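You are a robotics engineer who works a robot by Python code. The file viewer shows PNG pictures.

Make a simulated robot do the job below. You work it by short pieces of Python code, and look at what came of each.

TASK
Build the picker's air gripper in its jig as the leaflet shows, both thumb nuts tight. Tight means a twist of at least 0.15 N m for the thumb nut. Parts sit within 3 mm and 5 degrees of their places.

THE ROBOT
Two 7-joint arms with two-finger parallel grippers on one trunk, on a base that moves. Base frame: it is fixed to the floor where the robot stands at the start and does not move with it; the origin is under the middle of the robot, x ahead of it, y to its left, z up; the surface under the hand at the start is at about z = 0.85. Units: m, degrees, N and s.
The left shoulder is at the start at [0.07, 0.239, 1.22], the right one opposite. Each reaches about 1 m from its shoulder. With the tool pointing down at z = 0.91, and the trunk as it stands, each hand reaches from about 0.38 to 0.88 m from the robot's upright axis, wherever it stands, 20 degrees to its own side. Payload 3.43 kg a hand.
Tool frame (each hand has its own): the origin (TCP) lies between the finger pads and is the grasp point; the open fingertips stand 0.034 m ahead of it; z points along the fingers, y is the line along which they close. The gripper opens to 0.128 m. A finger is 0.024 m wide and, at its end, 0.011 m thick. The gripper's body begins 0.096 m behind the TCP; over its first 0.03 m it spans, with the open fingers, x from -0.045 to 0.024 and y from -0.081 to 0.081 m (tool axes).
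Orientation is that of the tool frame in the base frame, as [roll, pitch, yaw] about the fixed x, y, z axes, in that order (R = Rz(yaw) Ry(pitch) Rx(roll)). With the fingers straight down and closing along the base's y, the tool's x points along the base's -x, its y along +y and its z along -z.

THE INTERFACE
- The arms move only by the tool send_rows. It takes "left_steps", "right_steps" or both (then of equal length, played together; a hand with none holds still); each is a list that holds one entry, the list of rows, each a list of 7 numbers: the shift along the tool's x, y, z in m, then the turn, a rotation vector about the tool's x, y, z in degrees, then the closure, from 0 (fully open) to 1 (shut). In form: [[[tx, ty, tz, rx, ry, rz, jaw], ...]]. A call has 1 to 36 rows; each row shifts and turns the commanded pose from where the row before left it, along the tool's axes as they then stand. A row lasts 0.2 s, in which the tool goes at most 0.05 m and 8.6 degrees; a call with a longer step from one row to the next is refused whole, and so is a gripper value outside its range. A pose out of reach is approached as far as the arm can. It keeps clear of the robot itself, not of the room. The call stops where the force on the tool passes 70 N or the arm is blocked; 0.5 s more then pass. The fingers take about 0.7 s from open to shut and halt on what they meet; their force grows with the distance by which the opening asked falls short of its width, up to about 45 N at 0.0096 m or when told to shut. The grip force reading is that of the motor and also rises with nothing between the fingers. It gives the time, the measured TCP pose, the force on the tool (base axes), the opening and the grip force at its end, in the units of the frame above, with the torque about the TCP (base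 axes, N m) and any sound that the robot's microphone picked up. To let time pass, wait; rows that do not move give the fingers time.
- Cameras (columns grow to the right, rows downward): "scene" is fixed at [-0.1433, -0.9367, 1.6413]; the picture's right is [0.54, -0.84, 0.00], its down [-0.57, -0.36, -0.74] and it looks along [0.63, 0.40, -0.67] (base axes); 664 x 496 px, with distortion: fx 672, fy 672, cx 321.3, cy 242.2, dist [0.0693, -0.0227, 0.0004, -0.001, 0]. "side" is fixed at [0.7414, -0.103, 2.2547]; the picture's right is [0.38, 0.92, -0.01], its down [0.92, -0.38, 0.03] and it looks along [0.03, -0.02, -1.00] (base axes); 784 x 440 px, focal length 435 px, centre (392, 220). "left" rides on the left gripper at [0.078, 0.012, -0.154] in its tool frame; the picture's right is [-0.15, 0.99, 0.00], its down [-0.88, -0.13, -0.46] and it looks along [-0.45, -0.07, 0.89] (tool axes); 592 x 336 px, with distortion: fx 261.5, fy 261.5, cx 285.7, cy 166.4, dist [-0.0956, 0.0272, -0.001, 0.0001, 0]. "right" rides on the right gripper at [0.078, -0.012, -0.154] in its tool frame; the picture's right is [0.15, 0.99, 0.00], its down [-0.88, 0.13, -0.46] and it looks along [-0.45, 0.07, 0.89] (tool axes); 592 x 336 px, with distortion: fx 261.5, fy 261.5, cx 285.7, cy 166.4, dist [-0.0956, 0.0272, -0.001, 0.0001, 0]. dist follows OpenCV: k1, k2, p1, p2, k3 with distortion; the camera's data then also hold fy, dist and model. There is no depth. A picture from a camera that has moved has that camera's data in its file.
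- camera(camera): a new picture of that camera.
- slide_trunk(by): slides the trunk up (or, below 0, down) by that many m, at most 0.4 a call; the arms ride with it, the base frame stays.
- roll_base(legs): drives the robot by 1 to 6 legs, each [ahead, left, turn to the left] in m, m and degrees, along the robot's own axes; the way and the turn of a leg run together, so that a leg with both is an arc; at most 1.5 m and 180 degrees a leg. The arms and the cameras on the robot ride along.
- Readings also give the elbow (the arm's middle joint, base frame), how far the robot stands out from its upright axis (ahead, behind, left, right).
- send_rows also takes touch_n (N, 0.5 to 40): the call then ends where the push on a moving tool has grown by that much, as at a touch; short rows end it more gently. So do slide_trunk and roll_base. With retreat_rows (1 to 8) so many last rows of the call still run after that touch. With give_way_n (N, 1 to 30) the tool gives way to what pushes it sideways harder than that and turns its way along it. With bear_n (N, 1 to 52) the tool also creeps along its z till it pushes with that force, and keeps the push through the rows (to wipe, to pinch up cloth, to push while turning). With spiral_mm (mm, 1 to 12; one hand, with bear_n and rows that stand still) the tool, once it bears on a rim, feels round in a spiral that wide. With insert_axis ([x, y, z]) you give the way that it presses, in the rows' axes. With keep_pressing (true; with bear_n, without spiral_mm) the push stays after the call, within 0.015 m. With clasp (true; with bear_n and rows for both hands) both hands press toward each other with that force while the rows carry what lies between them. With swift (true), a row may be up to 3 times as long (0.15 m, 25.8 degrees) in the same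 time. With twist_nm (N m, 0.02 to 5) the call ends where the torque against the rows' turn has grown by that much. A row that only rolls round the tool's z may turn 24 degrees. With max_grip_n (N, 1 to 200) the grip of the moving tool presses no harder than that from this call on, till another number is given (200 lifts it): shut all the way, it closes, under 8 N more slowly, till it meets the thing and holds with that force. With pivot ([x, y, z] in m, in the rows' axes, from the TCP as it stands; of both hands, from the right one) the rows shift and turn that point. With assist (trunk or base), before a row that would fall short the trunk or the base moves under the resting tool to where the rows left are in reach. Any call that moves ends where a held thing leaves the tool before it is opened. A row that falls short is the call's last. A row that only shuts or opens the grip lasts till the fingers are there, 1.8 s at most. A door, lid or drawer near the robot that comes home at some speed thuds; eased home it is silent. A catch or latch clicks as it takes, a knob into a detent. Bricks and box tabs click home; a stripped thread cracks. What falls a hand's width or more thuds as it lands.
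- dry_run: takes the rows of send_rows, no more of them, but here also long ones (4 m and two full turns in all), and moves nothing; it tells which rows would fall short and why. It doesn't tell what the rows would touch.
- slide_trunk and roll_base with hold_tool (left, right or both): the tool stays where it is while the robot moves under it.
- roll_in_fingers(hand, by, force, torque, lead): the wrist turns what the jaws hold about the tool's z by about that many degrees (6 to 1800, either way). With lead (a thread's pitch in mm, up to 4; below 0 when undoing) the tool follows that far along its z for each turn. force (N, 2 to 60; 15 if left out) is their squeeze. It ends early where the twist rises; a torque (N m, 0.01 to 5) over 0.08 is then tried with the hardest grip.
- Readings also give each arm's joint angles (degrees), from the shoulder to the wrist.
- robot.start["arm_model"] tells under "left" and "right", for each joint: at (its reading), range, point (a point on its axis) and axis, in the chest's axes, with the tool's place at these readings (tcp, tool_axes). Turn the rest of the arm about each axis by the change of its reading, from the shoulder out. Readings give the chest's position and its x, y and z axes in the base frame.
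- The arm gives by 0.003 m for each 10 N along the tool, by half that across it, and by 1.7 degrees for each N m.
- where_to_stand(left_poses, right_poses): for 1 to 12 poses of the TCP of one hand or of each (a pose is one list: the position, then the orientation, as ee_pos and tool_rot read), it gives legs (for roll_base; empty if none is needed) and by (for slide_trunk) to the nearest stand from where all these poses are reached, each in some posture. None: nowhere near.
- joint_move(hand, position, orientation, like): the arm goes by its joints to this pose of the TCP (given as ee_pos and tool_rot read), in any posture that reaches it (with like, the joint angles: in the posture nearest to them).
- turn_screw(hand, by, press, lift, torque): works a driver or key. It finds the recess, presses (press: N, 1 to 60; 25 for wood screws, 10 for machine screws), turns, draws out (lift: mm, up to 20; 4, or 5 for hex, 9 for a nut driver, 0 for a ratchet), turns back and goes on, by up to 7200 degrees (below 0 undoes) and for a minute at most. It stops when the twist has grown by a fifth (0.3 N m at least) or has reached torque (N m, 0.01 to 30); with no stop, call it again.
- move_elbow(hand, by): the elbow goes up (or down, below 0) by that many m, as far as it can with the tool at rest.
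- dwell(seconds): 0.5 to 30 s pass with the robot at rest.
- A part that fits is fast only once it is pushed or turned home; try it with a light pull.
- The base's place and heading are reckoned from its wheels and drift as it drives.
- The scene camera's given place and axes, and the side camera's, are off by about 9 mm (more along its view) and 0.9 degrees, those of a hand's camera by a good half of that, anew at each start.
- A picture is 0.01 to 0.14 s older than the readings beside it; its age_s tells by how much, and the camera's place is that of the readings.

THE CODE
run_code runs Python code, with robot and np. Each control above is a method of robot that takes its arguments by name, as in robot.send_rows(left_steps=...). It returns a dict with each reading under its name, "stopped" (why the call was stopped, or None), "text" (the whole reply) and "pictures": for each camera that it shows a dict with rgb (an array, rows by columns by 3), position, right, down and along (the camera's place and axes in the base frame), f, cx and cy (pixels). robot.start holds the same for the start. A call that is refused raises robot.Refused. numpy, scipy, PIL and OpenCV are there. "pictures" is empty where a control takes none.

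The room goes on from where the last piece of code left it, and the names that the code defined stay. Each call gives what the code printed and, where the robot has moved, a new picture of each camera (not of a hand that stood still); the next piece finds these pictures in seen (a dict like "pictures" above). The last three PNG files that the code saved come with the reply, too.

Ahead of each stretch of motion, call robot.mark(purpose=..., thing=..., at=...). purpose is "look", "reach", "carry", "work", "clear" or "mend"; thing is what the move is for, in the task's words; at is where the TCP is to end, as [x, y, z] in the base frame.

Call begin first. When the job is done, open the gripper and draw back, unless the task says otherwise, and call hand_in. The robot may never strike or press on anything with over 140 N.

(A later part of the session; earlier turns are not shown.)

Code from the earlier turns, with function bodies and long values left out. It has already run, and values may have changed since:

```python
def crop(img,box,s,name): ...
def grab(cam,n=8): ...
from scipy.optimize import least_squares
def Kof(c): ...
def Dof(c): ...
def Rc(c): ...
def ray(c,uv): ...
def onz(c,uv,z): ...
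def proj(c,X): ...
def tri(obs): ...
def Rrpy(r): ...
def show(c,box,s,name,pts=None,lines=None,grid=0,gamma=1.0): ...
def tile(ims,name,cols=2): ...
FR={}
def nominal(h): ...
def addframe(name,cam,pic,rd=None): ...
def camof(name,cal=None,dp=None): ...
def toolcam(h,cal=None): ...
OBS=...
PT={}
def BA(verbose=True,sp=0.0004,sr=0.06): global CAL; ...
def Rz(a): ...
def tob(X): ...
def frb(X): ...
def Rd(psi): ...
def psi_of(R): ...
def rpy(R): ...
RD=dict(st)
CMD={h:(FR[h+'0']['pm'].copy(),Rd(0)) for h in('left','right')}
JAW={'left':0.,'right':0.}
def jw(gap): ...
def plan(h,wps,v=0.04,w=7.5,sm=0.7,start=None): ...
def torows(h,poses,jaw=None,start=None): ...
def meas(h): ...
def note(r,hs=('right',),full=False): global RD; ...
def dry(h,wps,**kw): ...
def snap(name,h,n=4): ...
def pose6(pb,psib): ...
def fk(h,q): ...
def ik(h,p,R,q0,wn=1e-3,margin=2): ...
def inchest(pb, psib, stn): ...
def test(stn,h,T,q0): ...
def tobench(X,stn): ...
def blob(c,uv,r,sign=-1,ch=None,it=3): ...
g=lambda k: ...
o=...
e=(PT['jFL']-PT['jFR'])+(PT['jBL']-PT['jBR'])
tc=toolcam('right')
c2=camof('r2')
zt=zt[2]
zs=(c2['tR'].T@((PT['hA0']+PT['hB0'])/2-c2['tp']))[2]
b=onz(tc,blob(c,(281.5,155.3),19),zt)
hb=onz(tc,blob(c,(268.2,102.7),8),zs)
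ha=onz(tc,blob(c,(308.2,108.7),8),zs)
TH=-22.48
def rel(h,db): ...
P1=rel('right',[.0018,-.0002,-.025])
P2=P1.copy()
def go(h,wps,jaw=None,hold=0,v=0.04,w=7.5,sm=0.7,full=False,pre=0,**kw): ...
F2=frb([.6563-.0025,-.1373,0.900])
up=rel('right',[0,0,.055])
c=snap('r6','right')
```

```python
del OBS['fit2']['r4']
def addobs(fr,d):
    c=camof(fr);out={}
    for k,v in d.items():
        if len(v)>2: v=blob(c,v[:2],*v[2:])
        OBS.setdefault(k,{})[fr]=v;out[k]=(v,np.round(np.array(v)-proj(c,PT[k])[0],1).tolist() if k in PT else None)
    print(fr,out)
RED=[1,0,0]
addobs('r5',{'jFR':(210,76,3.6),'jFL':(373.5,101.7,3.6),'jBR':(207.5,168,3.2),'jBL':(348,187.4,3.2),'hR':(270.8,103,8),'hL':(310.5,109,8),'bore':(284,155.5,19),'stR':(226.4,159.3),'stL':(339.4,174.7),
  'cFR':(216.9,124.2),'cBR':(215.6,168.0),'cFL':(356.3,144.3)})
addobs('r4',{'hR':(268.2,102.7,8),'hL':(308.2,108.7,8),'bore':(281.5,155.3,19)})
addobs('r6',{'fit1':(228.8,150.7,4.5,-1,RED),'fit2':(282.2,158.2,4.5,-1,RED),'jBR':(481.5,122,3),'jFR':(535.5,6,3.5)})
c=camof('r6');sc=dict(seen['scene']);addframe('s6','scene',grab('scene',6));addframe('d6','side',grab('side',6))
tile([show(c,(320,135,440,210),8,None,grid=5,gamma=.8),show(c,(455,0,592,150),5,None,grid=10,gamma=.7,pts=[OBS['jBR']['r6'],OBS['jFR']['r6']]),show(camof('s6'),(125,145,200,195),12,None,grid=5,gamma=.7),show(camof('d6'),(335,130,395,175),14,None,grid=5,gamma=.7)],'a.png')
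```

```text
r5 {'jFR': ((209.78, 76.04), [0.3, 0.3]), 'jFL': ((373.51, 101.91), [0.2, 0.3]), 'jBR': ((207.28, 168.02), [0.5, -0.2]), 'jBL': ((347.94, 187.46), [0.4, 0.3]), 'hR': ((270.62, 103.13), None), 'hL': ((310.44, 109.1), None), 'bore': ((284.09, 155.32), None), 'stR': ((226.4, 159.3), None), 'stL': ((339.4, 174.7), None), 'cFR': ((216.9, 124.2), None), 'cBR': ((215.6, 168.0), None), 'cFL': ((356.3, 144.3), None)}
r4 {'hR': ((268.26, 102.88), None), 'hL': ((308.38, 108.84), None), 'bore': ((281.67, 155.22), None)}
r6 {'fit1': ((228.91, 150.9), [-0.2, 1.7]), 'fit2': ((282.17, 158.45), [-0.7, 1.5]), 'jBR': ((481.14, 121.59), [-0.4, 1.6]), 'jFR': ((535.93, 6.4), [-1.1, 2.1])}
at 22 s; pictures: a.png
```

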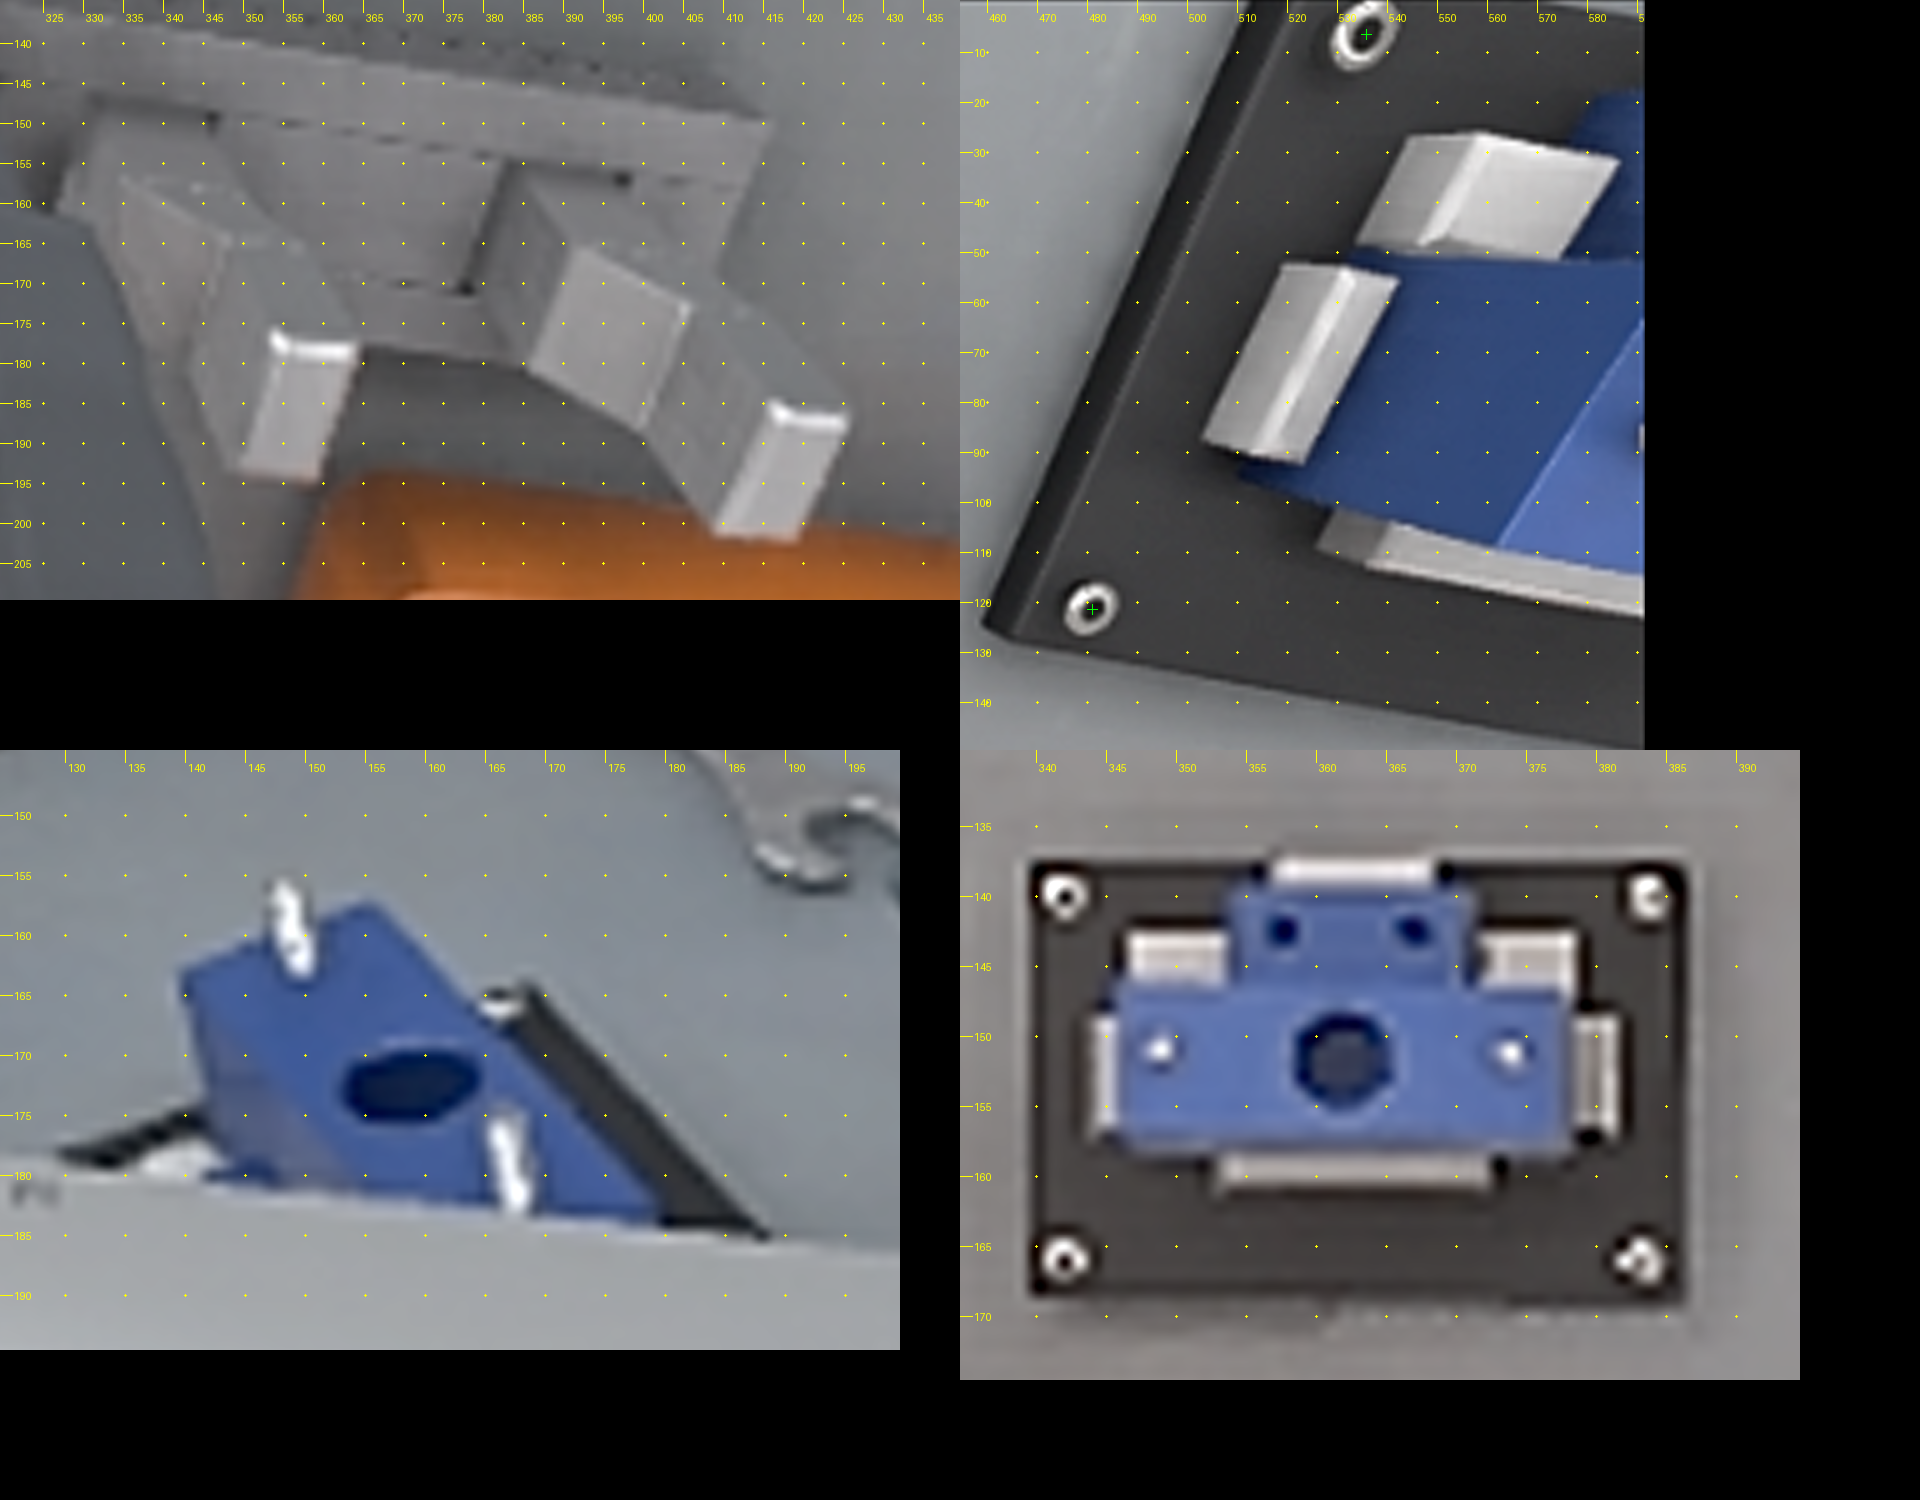

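```python
addobs('s6',{'bore':(158.7,172.5,8.5),'stL':(148.2,155.9),'stR':(166.3,175.1),'cFL':(139.4,162.8)})
addobs('d6',{'bore':(361.8,151.7,5),'hR':(357.7,142.4,2.5),'hL':(366.9,142.4,2.5)})
addobs('r6',{'jaw1':(356.6,186.2),'jaw2':(417.6,194.2),'cBR':(561.6,109)})
import time;t0=time.time();BA(sp=0.0006);print(time.time()-t0)
for k in ['jFR','jFL','jBR','jBL','bore','hR','hL','stR','stL','cFR','cBR','cFL','fit1','fit2','jaw1','jaw2']: print(k,tob(PT[k]))
c=camof('r6');print('fit2 in tool',c['tR'].T@(PT['fit2']-c['tp']),tob(c['tp']))
for uv in [(410,170),(415.5,150.3),(397.5,157)]: print(tob(onz(c,uv,.86)))
print(tri([(camof('r6'),(416,150)),(camof('scene0'),(225.5,205.3))]))
```

```text
s6 {'bore': ((158.66, 172.57), None), 'stL': ((148.2, 155.9), None), 'stR': ((166.3, 175.1), None), 'cFL': ((139.4, 162.8), None)}
d6 {'bore': ((361.8, 151.59), None), 'hR': ((357.54, 142.46), None), 'hL': ((366.94, 142.49), None)}
r6 {'jaw1': ((356.6, 186.2), [-0.7, 2.6]), 'jaw2': ((417.6, 194.2), [-0.5, 2.1]), 'cBR': ((561.6, 109), None)}
scene [-1.3 -0.   5.6] [ 0.06  0.03 -0.33]
side [ 0.5 -0.3 -9.3] [-0.14 -0.35  0.51]
left [-5.7  2.5 16.6] [-0.13 -0.53  0.21]
right [ 0.3  4.5 -2.5] [ 0.53  0.22 -0.13]
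left0 [-0.05 -0.08  0.06] [ 0.   -0.01 -0.02]
r1 [ 0.85 -0.49 -0.28] [-0.02 -0.03 -0.01]
r2 [ 0.08 -0.02  0.15] [ 0.   -0.01  0.01]
r3 [-0.39 -0.44  0.03] [-0.04  0.03 -0.  ]
r4 [-0.27  0.07  0.02] [-0.  0.  0.]
r5 [ 0.12 -0.3   0.06] [-0. -0. -0.]
r6 [-0.67  0.45 -0.28] [0. 0. 0.]
right0 [0.33 0.81 0.26] [ 0.07 -0.02 -0.01]
{'fingright': [[0.4, 0.1], [0.1, 0.5], [0.1, -0.4], [-0.5, 0.5]], 'fingleft': [[0.1, -0.1], [0.4, 0.2], [-0.2, -0.7], [-0.1, 0.5]]} cost 44.38140010490505
6.5602638721466064
jFR [0.5264 0.0171 0.862 ]
jFL [0.5266 0.1488 0.862 ]
jBR [0.6082 0.0169 0.862 ]
jBL [0.6082 0.1485 0.862 ]
bore [0.5671 0.0823 0.9012]
hR [0.5367 0.0673 0.8786]
hL [0.5365 0.0973 0.879 ]
stR [0.5677 0.0446 0.9187]
stL [0.5678 0.1202 0.9179]
Traceback (most recent call last):
  File "code23", line 6, in <module>
    for k in ['jFR','jFL','jBR','jBL','bore','hR','hL','stR','stL','cFR','cBR','cFL','fit1','fit2','jaw1','jaw2']: print(k,tob(PT[k]))
                                                                                                                               ~~^^^
KeyError: 'cFR'
at 22 s; pictures: none, as the robot has not moved
```

```python
for k in ['cBR','cFL','fit1','fit2','jaw1','jaw2']: print(k,tob(PT[k]))
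c=camof('r6');print('fit2 in tool',c['tR'].T@(PT['fit2']-c['tp']),tob(c['tp']),tob(CMD['right'][0]))
print(tri([(camof('r6'),(416,150)),(camof('scene0'),(225.5,205.3))]))
# fitting geometry
def circ(C,r,n=48): 
    a=np.linspace(0,2*np.pi,n+1);return np.array(C)+np.c_[r*np.cos(a),r*np.sin(a),0*a]
L=[proj(c,circ(PT['fit2'],.0052)),proj(c,circ(PT['fit2']*[1,1,0]+[0,0,.862],.006))]
c5=camof('r5')
L5=[proj(c5,circ(PT['hR'],.0036)),proj(c5,circ(PT['bore'],.0105)),proj(c5,circ(PT['bore']*[1,1,0]+[0,0,.871],.0105)),proj(c5,circ(PT['stR'],.003)),proj(c5,circ(PT['stR']*[1,1,0]+[0,0,.901],.003))]
tile([show(c,(255,130,310,175),14,None,lines=L),show(c5,(215,90,305,175),10,None,lines=L5,gamma=.5)],'a.png')
```

```text
cBR [0.5846 0.0337 0.9017]
cFL [0.5507 0.1311 0.9017]
fit1 [ 0.6566 -0.1765  0.8807]
fit2 [ 0.6567 -0.1367  0.8807]
jaw1 [ 0.6569 -0.0858  0.9067]
jaw2 [ 0.6568 -0.0414  0.9069]
fit2 in tool [-0.0038  0.0009  0.0194] [ 0.6529 -0.1377  0.9   ] [ 0.6538 -0.1373  0.9   ]
(array([ 0.582 , -0.2708,  0.8614]), [0.0005621516693414301, 0.0005621516693415412])
at 22 s; pictures: a.png
```

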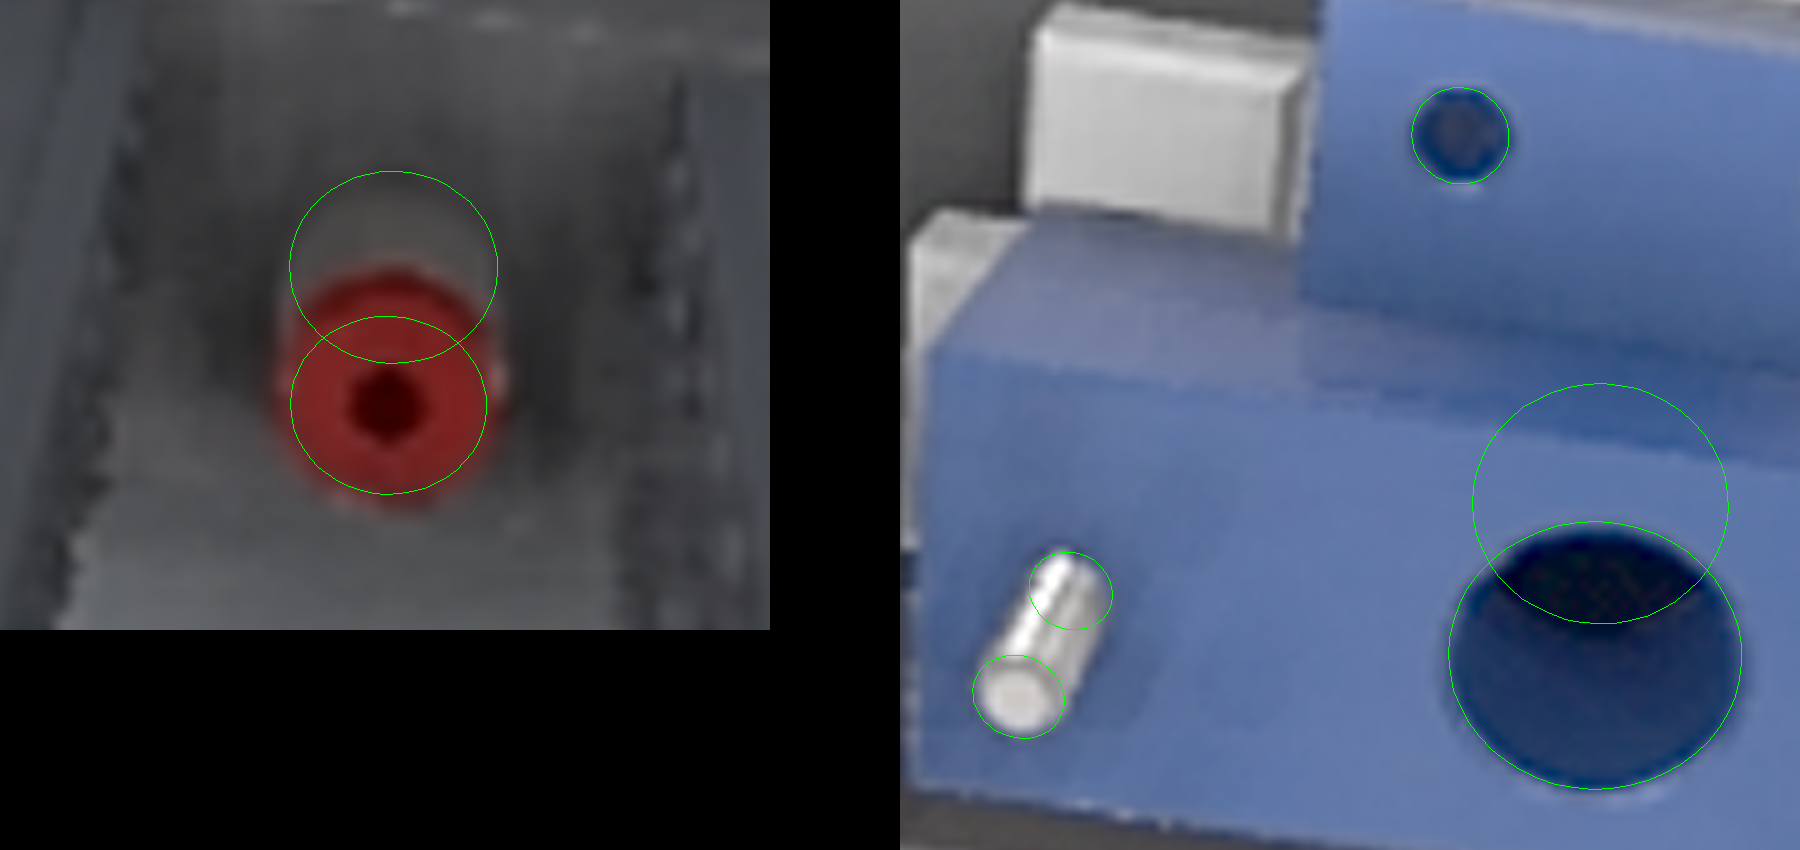

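```python
go('right',[(rel('right',[0,.0006,0]),TH)],jaw=1.0,sm=0,hold=1)
assert 0.008<RD['right_finger_gap']<0.014
c=snap('r7','right')
HL=PT['hL']+frb([-.0035,0,0]);
robot.mark(purpose='carry',thing='air fitting',at=[float(HL[0]),float(HL[1]),0.917])
hov=np.array([HL[0],HL[1],0.936])
go('right',[(rel('right',[0,0,.02]),TH,.012),(rel('right',[0,0,.075]),TH,.035),(hov+frb([-.006,0,.04]),TH),(hov+[0,0,.008],TH,.025),(hov,TH,.01)])
c=snap('r8','right')
tile([show(camof('r7'),(245,120,320,185),10,None,grid=5,gamma=.7),show(c,(245,120,320,185),10,None,grid=5,gamma=.7,pts=proj(c,[PT['hL']]))],'a.png')
show(c,(170,70,400,230),6,'b.png',grid=10,gamma=.7,pts=proj(c,[PT[k] for k in PT]))
```

```text
right t 22.7 p [ 0.5521 -0.3766  0.9013] b [ 0.6541 -0.1369  0.9013] psi -22.30 err mm [ 0.2 -0.3  1.3] rot [0.22 0.02 0.18] F [-0.3, 0.3, -0.6] T [-0.01, 0.03, 0.0] gap 0.0106 gf 44.9
r7 cam-vs-reading mm [ 1.1 -1.3 -0.1] [ 0.1  -0.11 -0.11]
right t 26.7 p [ 0.5275 -0.1129  0.937 ] b [0.5306 0.0974 0.937 ] psi -22.40 err mm [-2.2  1.   1. ] rot [ 0.09 -0.04  0.08] F [-0.1, 0.3, -0.8] T [0.02, -0.01, 0.04] gap 0.0106 gf 45.0
r8 cam-vs-reading mm [ 2.3  0.  -0.5] [-0.11 -0.05 -0.07]
at 27 s; pictures: scene, right, side, a.png, b.png
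```

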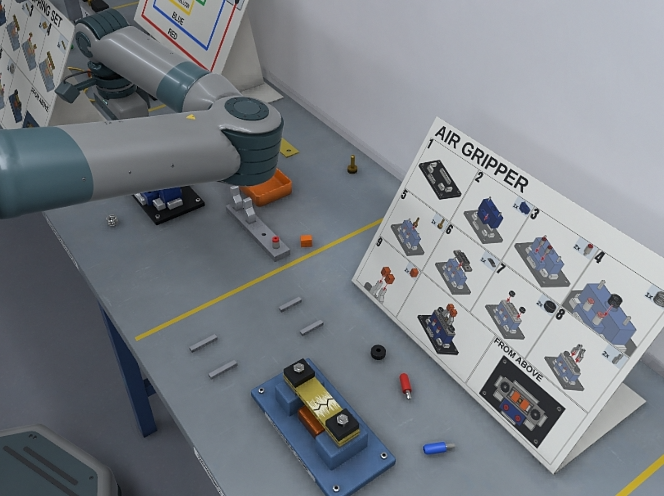

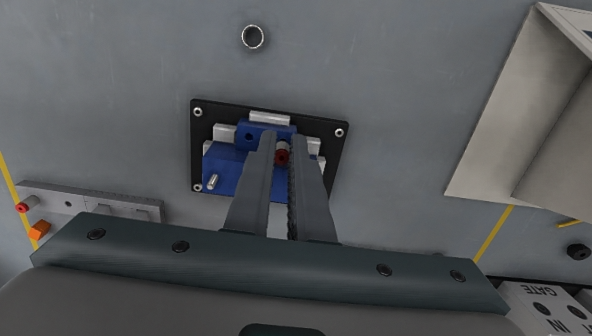

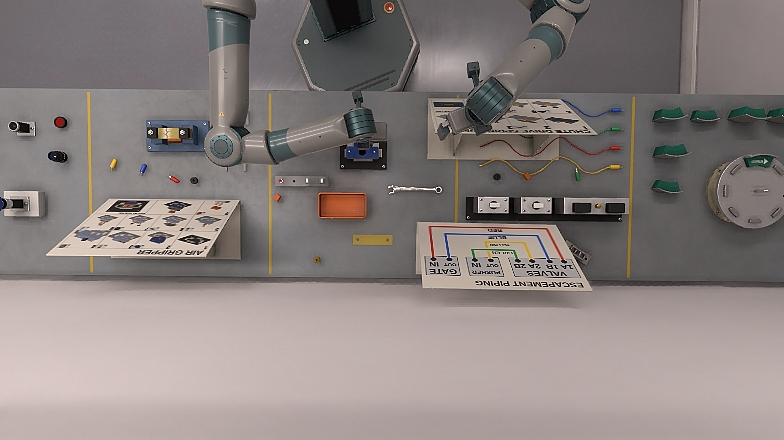

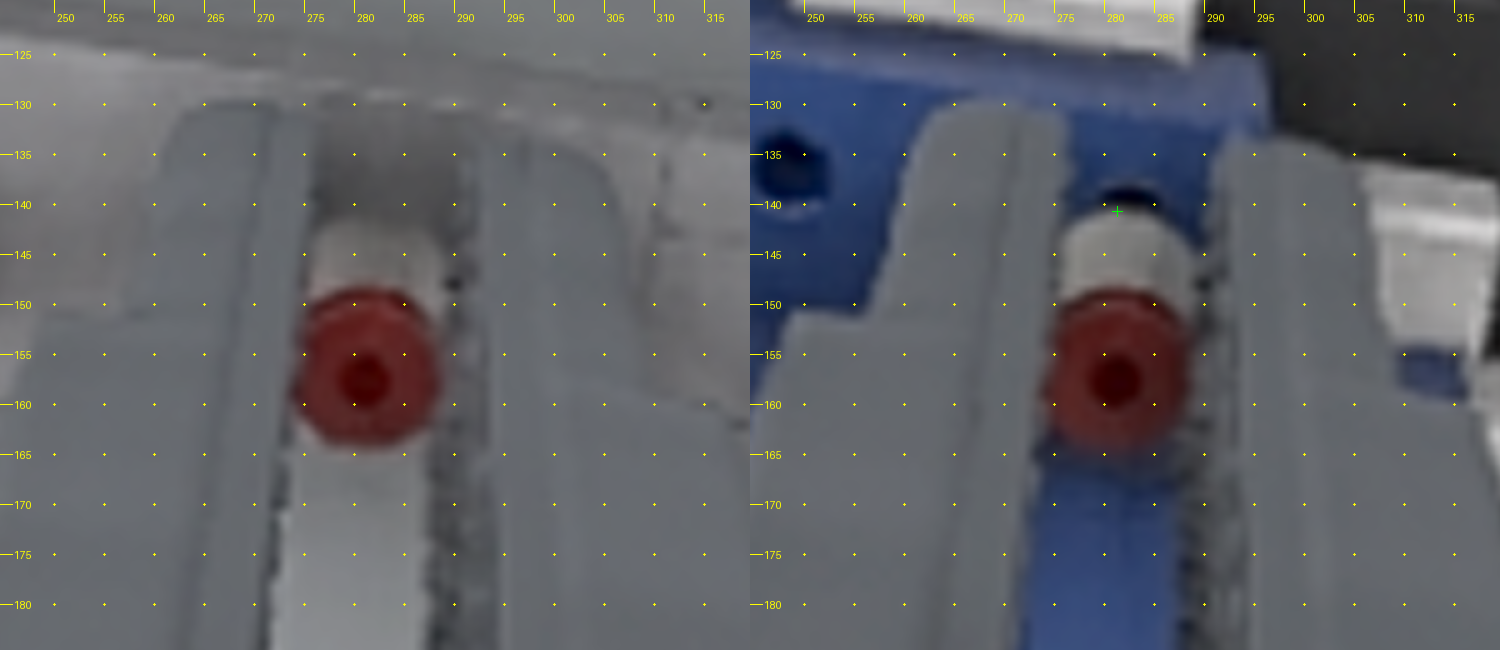

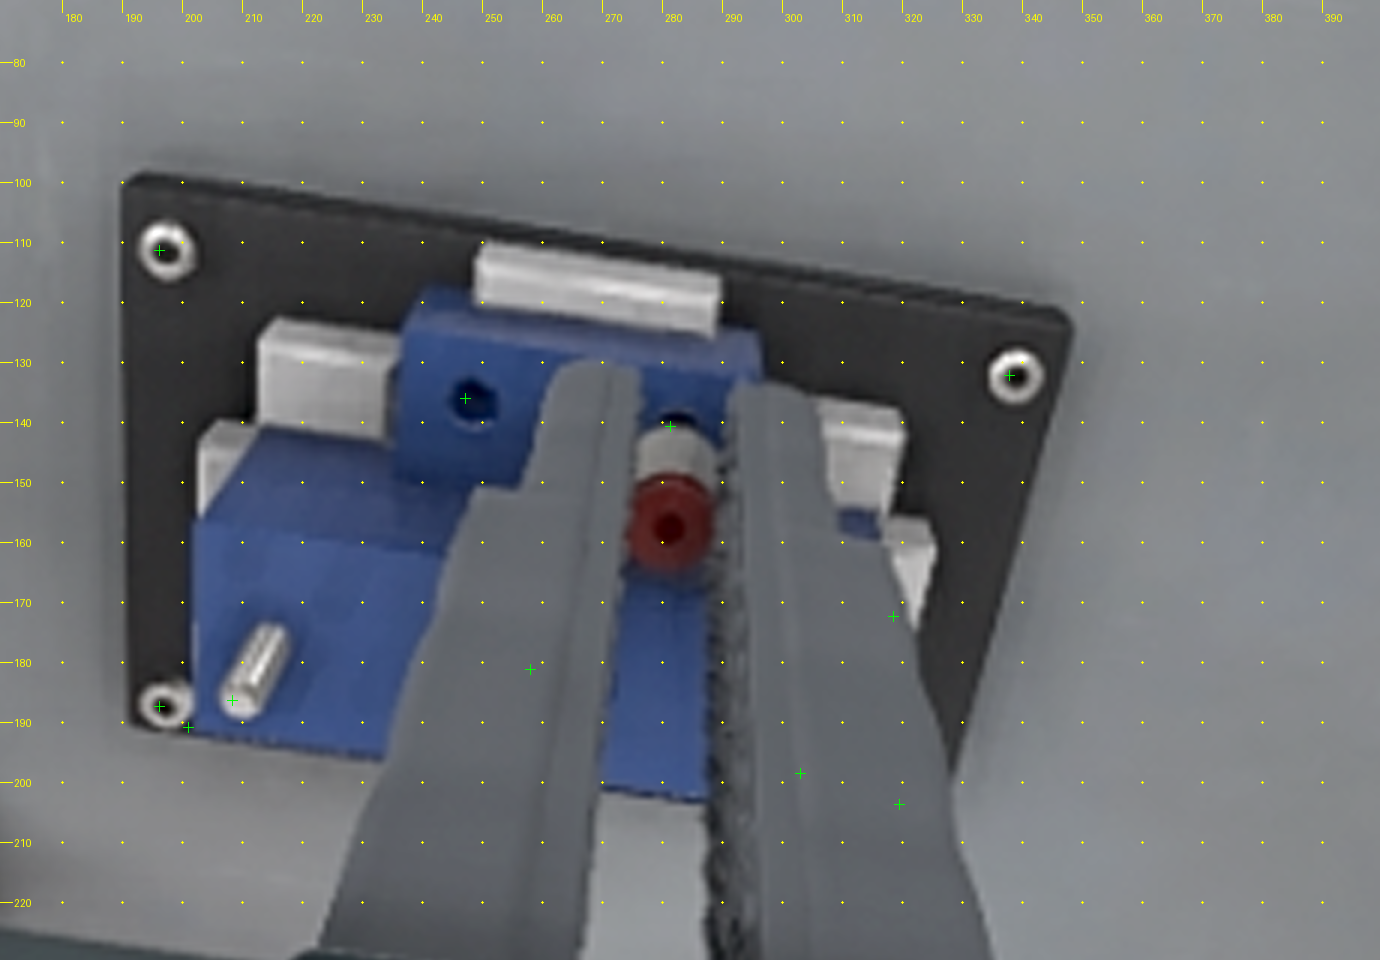

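```python
def pxs(c,X): return c['f']/float((np.array(X)-c['position'])@c['along'])
def solve_dp(fr,obs,sp=0.001,sr=0.08,s=0.25):
    ks=list(obs);X=np.array([PT[k] for k in ks]);U=np.array([obs[k] for k in ks])
    f=lambda d:np.r_[((proj(camof(fr,dp=d),X)-U)/s).ravel(),d[:3]/sp,d[3:]/np.radians(sr)]
    d=least_squares(f,np.zeros(6),x_scale=1e-3,loss='soft_l1',f_scale=2).x;FR[fr]['dp']=d;c=camof(fr)
    print(fr,'dp',np.round(d[:3]*1e3,2),np.round(np.degrees(d[3:]),2),'res',{k:np.round(e,2).tolist() for k,e in zip(ks,U-proj(c,X))})
    h=FR[fr]['cam'];print('  tcp b',tob(c['tp']),'minus CMD',np.round(tob(c['tp']-CMD[h][0])*1e3,1),'psi %.2f'%psi_of(c['tR']));return c
LMR={'jFR':.0028,'jFL':.0028,'jBR':.0028,'jBL':.0028,'hR':.006,'hL':.006,'bore':.0135}
def loc(fr,keys,extra=None,**kw):
    c=camof(fr);obs=dict(extra or {})
    for k in keys:
        uv=proj(c,PT[k])[0];s=pxs(c,PT[k])
        if k[0]=='j':
            uv=blob(c,uv,.0062*s,1,it=2)
        obs[k]=blob(c,uv,LMR[k]*s,it=4)
    FR[fr]['obs']=obs
    return solve_dp(fr,obs,**kw)
def intool(c,X): return c['tR'].T@(np.array(X)-c['tp'])
c=loc('r8',['jFR','jFL','jBR','hR'])
tc=toolcam('right');ft=onz(tc,blob(c,(281.2,157.6),4.5,-1,RED),0.0197);print('fit in tool',ft,'hole in tool',intool(c,PT['hL']))
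tip=c['tp']+c['tR']@(ft*[1,1,0]+[0,0,.048]);print('need',tob(PT['hL']-tip)*1e3)
L=[proj(tc,circ(ft*[1,1,0]+[0,0,.0385],.006)),proj(tc,circ(ft,.006)),proj(c,circ(PT['hL'],.0036))]
tile([show(c,(265,130,300,170),20,None,lines=L,gamma=.7),show(c,(232,15,272,55),20,None,grid=5)],'a.png')
```

```text
r8 dp [-0.51 -0.89 -0.07] [-0.01 -0.    0.02] res {'jFR': [-0.01, 0.05], 'jFL': [0.05, -0.01], 'jBR': [-0.12, -0.17], 'hR': [0.11, 0.11]}
  tcp b [0.5315 0.0968 0.9367] minus CMD [-1.5 -0.5  0.7] psi -22.41
fit in tool [-0.0034  0.0001  0.0197] hole in tool [-0.005   0.0004  0.0577]
need [ 1.5535  0.3367 -9.6526]
at 27 s; pictures: a.png
```

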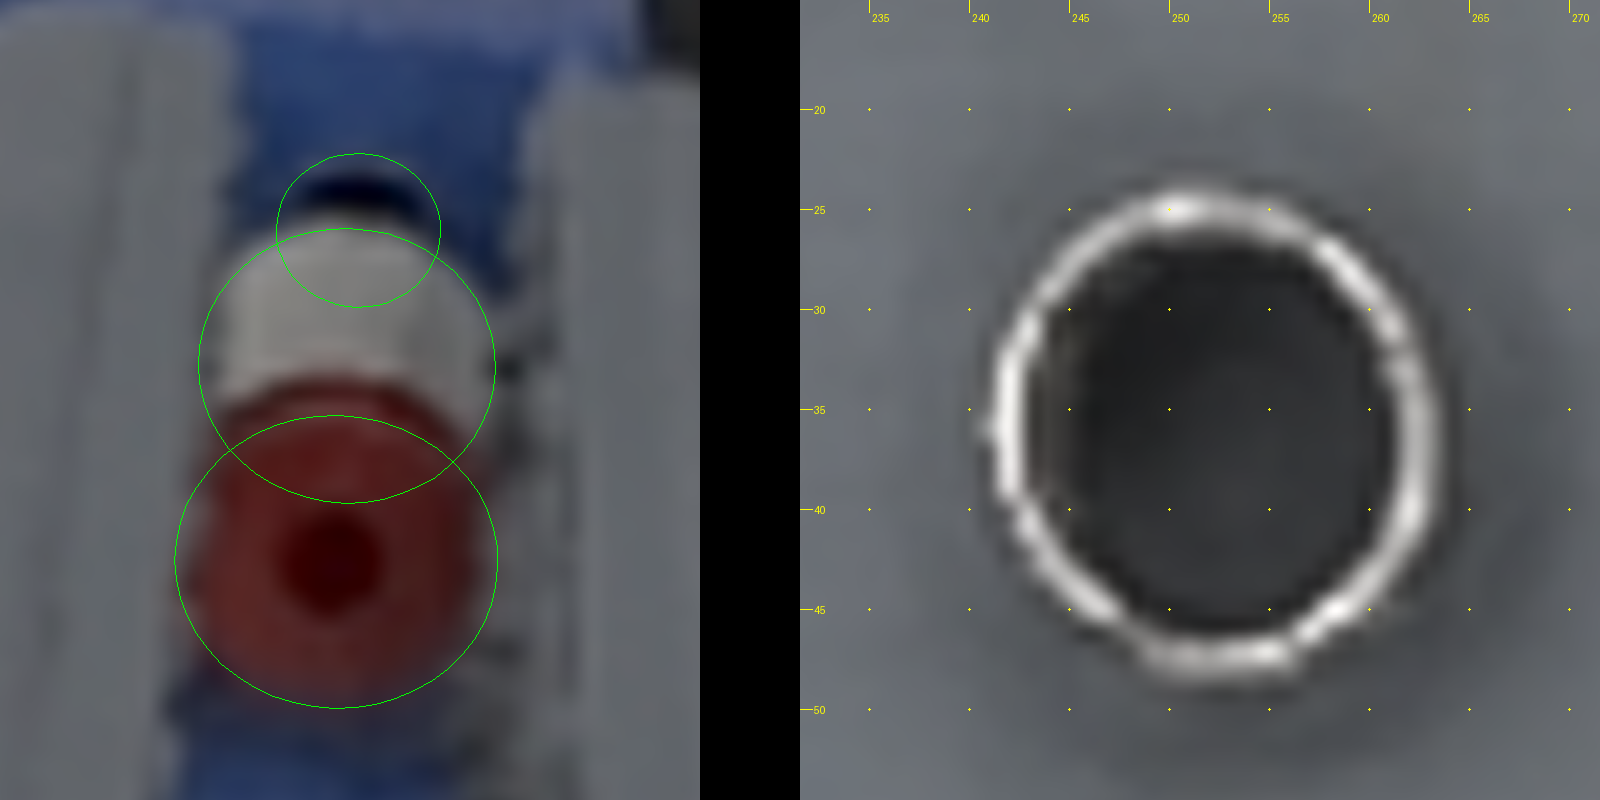

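```python
go('right',[(rel('right',[.0012,.0003,-.0065]),TH)],v=.005,sm=.3,touch_n=5)
c=snap('r9','right');c=loc('r9',['jFR','jFL','jBR','hR'])
tip=c['tp']+c['tR']@(ft*[1,1,0]+[0,0,.048]);print('need',tob(PT['hL']-tip)*1e3)
```

```text
right t 27.6 p [ 0.5299 -0.1134  0.9316] b [0.533  0.0978 0.9316] psi -22.40 err mm [-1.1  0.7  2.1] rot [ 0.09 -0.04  0.08] F [-0.2, -0.1, -0.4] T [0.02, -0.02, 0.02] gap 0.0106 gf 44.5
r9 cam-vs-reading mm [ 0.2 -1.  -1.4] [-0.13  0.02 -0.01]
r9 dp [-0.58 -0.4   0.42] [-0.    0.    0.01] res {'jFR': [0.0, 0.02], 'jFL': [-0.06, 0.03], 'jBR': [-0.01, -0.03], 'hR': [0.1, -0.01]}
  tcp b [0.5329 0.0968 0.9313] minus CMD [-1.3 -0.8  1.8] psi -22.40
need [ 0.1781  0.3595 -4.2977]
at 28 s; pictures: scene, right, side
```

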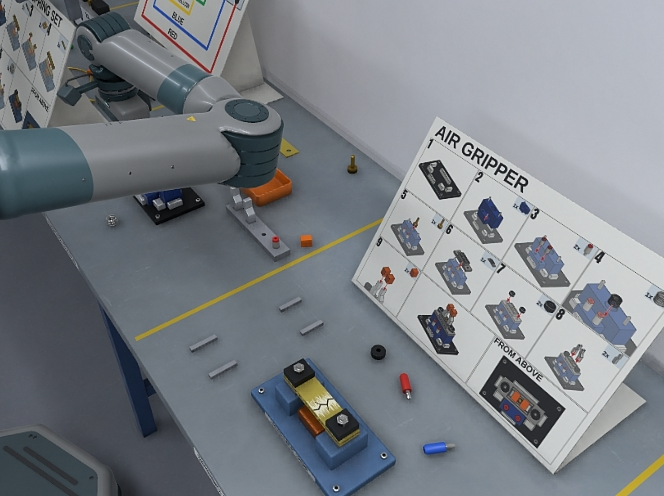

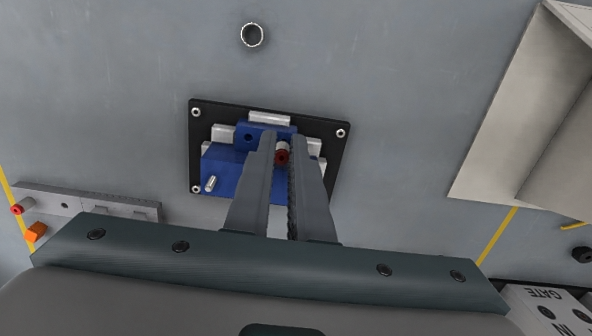

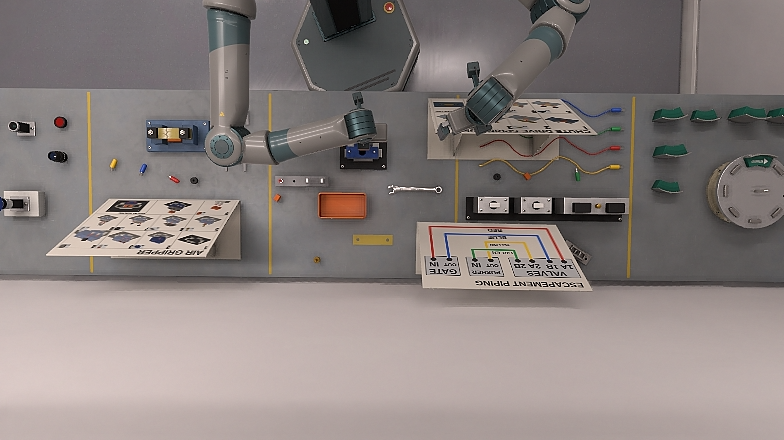

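```python
robot.mark(purpose='work',thing='air fitting',at=[float(CMD['right'][0][0]),float(CMD['right'][0][1]),0.917])
r=go('right',[(rel('right',[.0002,.0003,-.002]),TH),(rel('right',[.0002,.0003,-.018]),TH)],v=.003,sm=.3,touch_n=14,full=True)
c=snap('r10','right');c=loc('r10',['jFR','jFL','hR'])
ft2=onz(tc,blob(c,(281.2,157.6),4.5,-1,RED),0.0197);print(ft2)
sh=c['tp']+c['tR']@(ft*[1,1,0]+[0,0,.0385]);print('shoulder to hole',tob(PT['hL']-sh)*1e3)
show(c,(215,90,345,190),9,'a.png',grid=10,gamma=.7)
```

```text
time: 29.7
left_ee_pos: [0.6238, 0.1371, 1.1575]
left_tool_rot: [-180.0, -0.1, 180.0]
left_force: [0.2, 0.4, -0.7]
left_ft_torque: [-0.03, -0.02, -0.04]
left_finger_gap: 0.128
left_gripper_force: 0.1
left_joint angles: [92.0, 26.2, -65.4, 91.6, 92.6, -115.4, 66.3]
left_elbow: [0.468, 0.401, 1.2521]
right_ee_pos: [0.5297, -0.1132, 0.9199]
right_tool_rot: [-180.0, -0.1, 157.6]
right_force: [-3.3, 0.2, 3.1]
right_ft_torque: [0.01, 0.03, 0.01]
right_finger_gap: 0.0106
right_gripper_force: 45.0
right_joint angles: [75.5, 32.0, -81.6, 114.0, 78.9, -95.4, 103.0]
right_elbow: [0.4412, -0.4363, 1.1347]
right joints allow a turn about the tool's z of: [70.0, -270.0]
trunk travel left (down, up): [-0.704, 0.236]
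robot x, y, heading: [-0.0031, 0.0024, 0.1]
stands out: [0.677, 0.299, 0.485, 0.51]
chest position: [0.0048, -0.0005, 1.2241]
chest axes: [[1.0, -0.0001, -0.004], [0.0001, 1.0, 0.0001], [0.004, -0.0001, 1.0]]
heard: snap
stopped in row 7 (right hand): the force on the tool changed by as much as was asked; the commanded pose now lies on the row's line, as far along as the tool got
right t 29.7 p [ 0.5297 -0.1132  0.9199] b [0.5327 0.0979 0.9199] psi -22.40 err mm [-1.6  0.7  8.4] rot [0.04 0.09 0.08] F [-3.3, 0.2, 3.1] T [0.01, 0.03, 0.01] gap 0.0106 gf 45.0
r10 cam-vs-reading mm [ 1.3 -1.4  0.2] [-0.01  0.05  0.07]
r10 dp [-0.5   0.12 -0.12] [ 0.    0.   -0.01] res {'jFR': [0.01, 0.05], 'jFL': [0.01, -0.01], 'hR': [-0.01, -0.01]}
  tcp b [0.5331 0.0975 0.9199] minus CMD [-1.3 -0.4 -0. ] psi -22.37
[-0.0045  0.0039  0.0197]
shoulder to hole [ 0.0905 -0.2829 -2.3286]
at 30 s; pictures: scene, right, side, a.png
```

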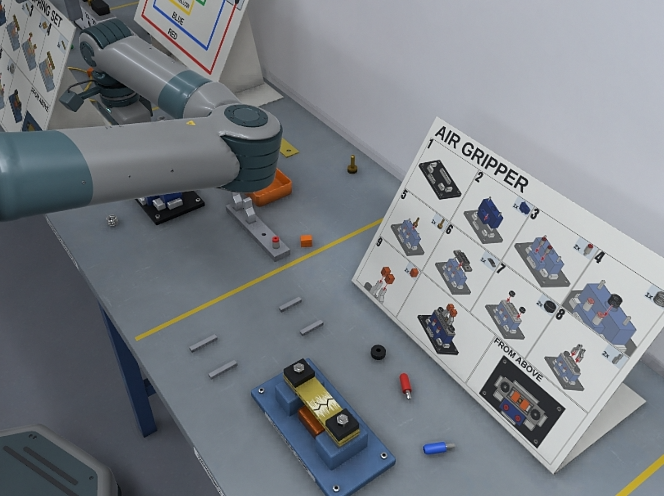

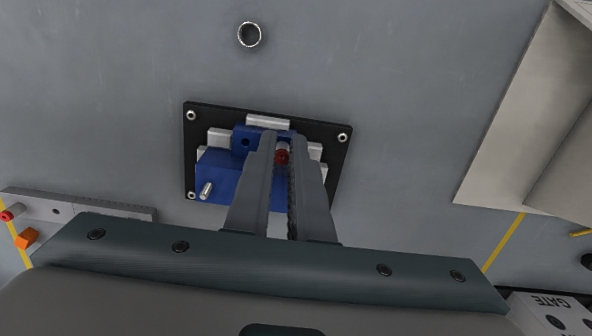

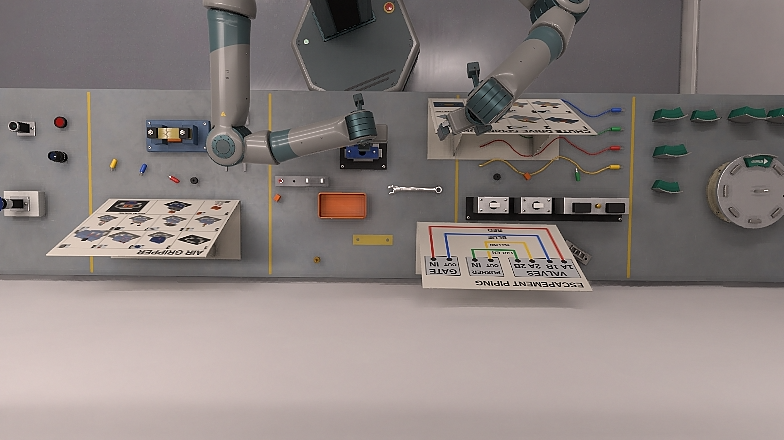

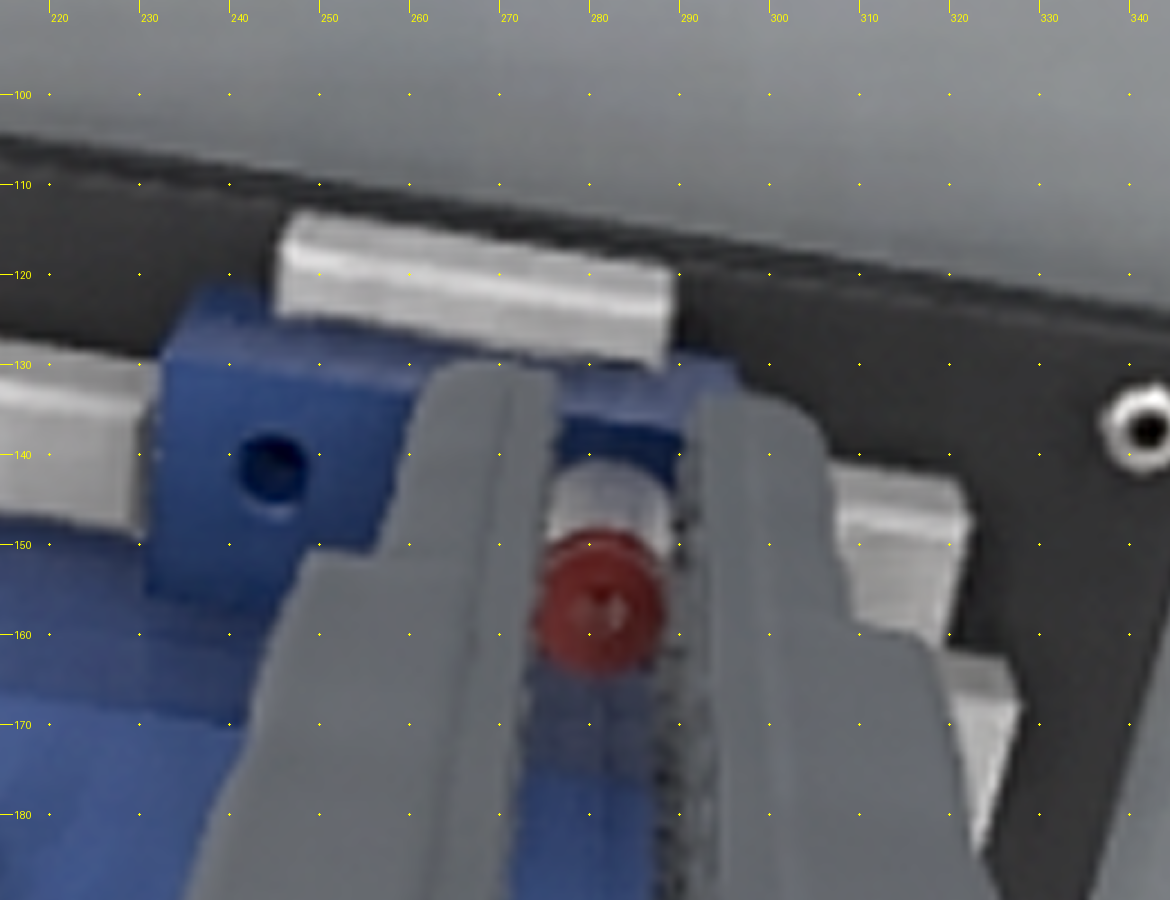

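```python
r=go('right',[(rel('right',[0,0,-.007]),TH)],v=.0015,sm=0,touch_n=18)
c=snap('r11','right');c=loc('r11',['jFR','jFL','hR'])
show(c,(215,90,345,190),9,'a.png',grid=10,gamma=.7)
```

```text
right t 31.0 p [ 0.5296 -0.1131  0.9199] b [0.5326 0.098  0.9199] psi -22.40 err mm [-1.7  0.8  7. ] rot [ 0.09 -0.04  0.08] F [-3.9, -1.0, 16.0] T [-0.05, 0.12, 0.01] gap 0.0106 gf 44.9
r11 cam-vs-reading mm [ 0.3 -1.  -0.9] [-0.13  0.1  -0.01]
r11 dp [ 0.04 -0.08  0.44] [-0.  0. -0.] res {'jFR': [0.06, -0.0], 'jFL': [-0.02, -0.02], 'hR': [-0.03, 0.01]}
  tcp b [0.533  0.0975 0.9199] minus CMD [-1.4 -0.4  7. ] psi -22.40
at 31 s; pictures: scene, side, a.png
```

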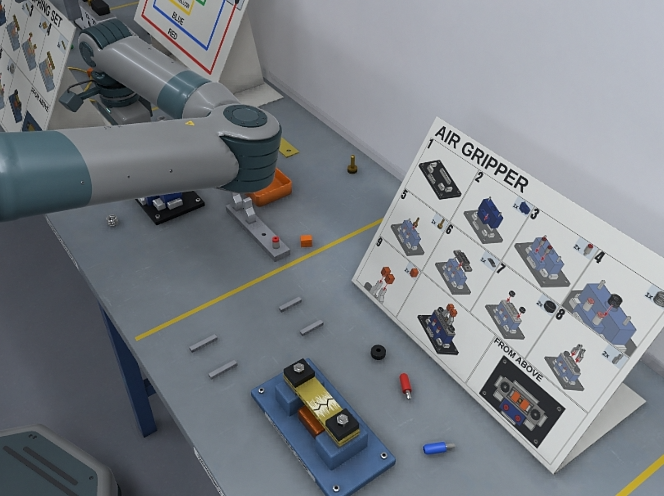

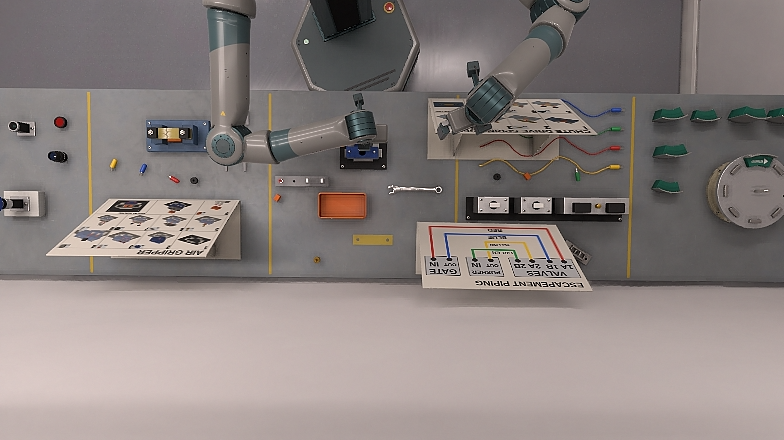

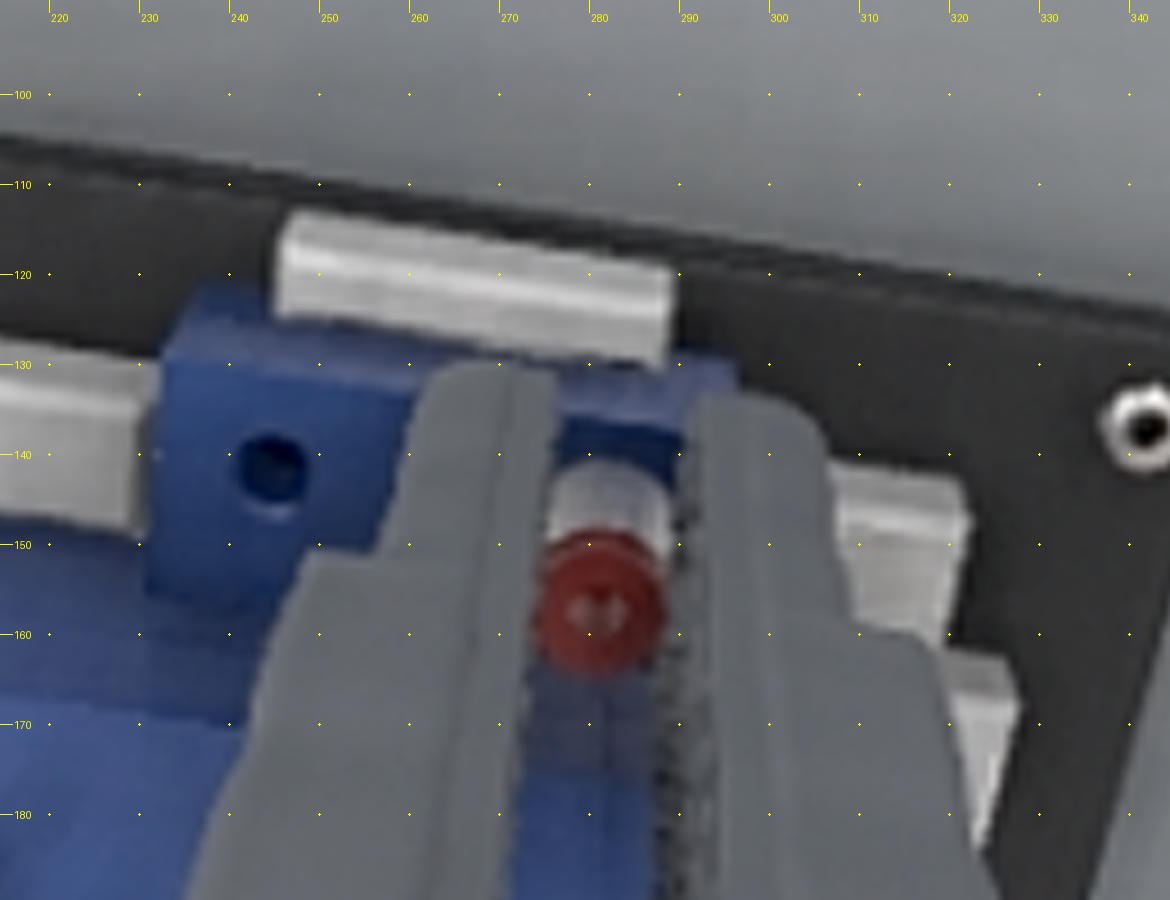

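```python
robot.mark(purpose='clear',thing='air fitting',at=rel('right',[0,0,.06]).tolist())
go('right',[(rel('right',[0,0,.0062]),TH)],sm=0,hold=2,jaw=[(1,jw(0.024))])
c=snap('r12','right')
F1=frb([.6566-.0030,-.1765+.0003,0.900])
robot.mark(purpose='reach',thing='air fitting',at=F1.tolist())
go('right',[(rel('right',[0,0,.03]),TH,.02),(rel('right',[0,-.005,.052]),TH,.03),(F1+[0,0,.062],TH),(F1,TH,.025)])
c=snap('r13','right');addframe('s13','scene',grab('scene',6))
uv=blob(c,proj(c,PT['fit1'])[0],4.5,-1,RED);print(uv,onz(tc,uv,intool(c,PT['fit1'])[2]))
tile([show(camof('r12'),(215,100,345,190),7,None,grid=10,gamma=.7),show(c,(215,100,345,190),7,None,grid=10,gamma=.7,pts=[uv]),show(camof('s13'),(115,145,215,230),7,None,grid=10,gamma=.7)],'a.png')
```

```text
right t 31.9 p [ 0.53   -0.1122  0.9195] b [0.5326 0.099  0.9195] psi -22.40 err mm [-1.3  1.7  0.4] rot [0.04 0.09 0.08] F [1.1, 0.3, -0.3] T [0.01, 0.0, -0.02] gap 0.0238 gf 0.1
r12 cam-vs-reading mm [ 0.7 -1.9 -0.4] [-0.09  0.04 -0.  ]
right t 35.7 p [ 0.5357 -0.4119  0.8992] b [ 0.6525 -0.1758  0.8992] psi -22.40 err mm [-0.9  0.8 -0.8] rot [0.13 0.05 0.08] F [-0.5, -0.2, 0.2] T [0.0, 0.0, -0.03] gap 0.0238 gf 0.0
r13 cam-vs-reading mm [ 1.9 -0.7  0.7] [-0.09  0.07 -0.09]
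(279.75, 157.18) [-0.0027 -0.0011  0.0188]
at 36 s; pictures: scene, right, side, a.png
```

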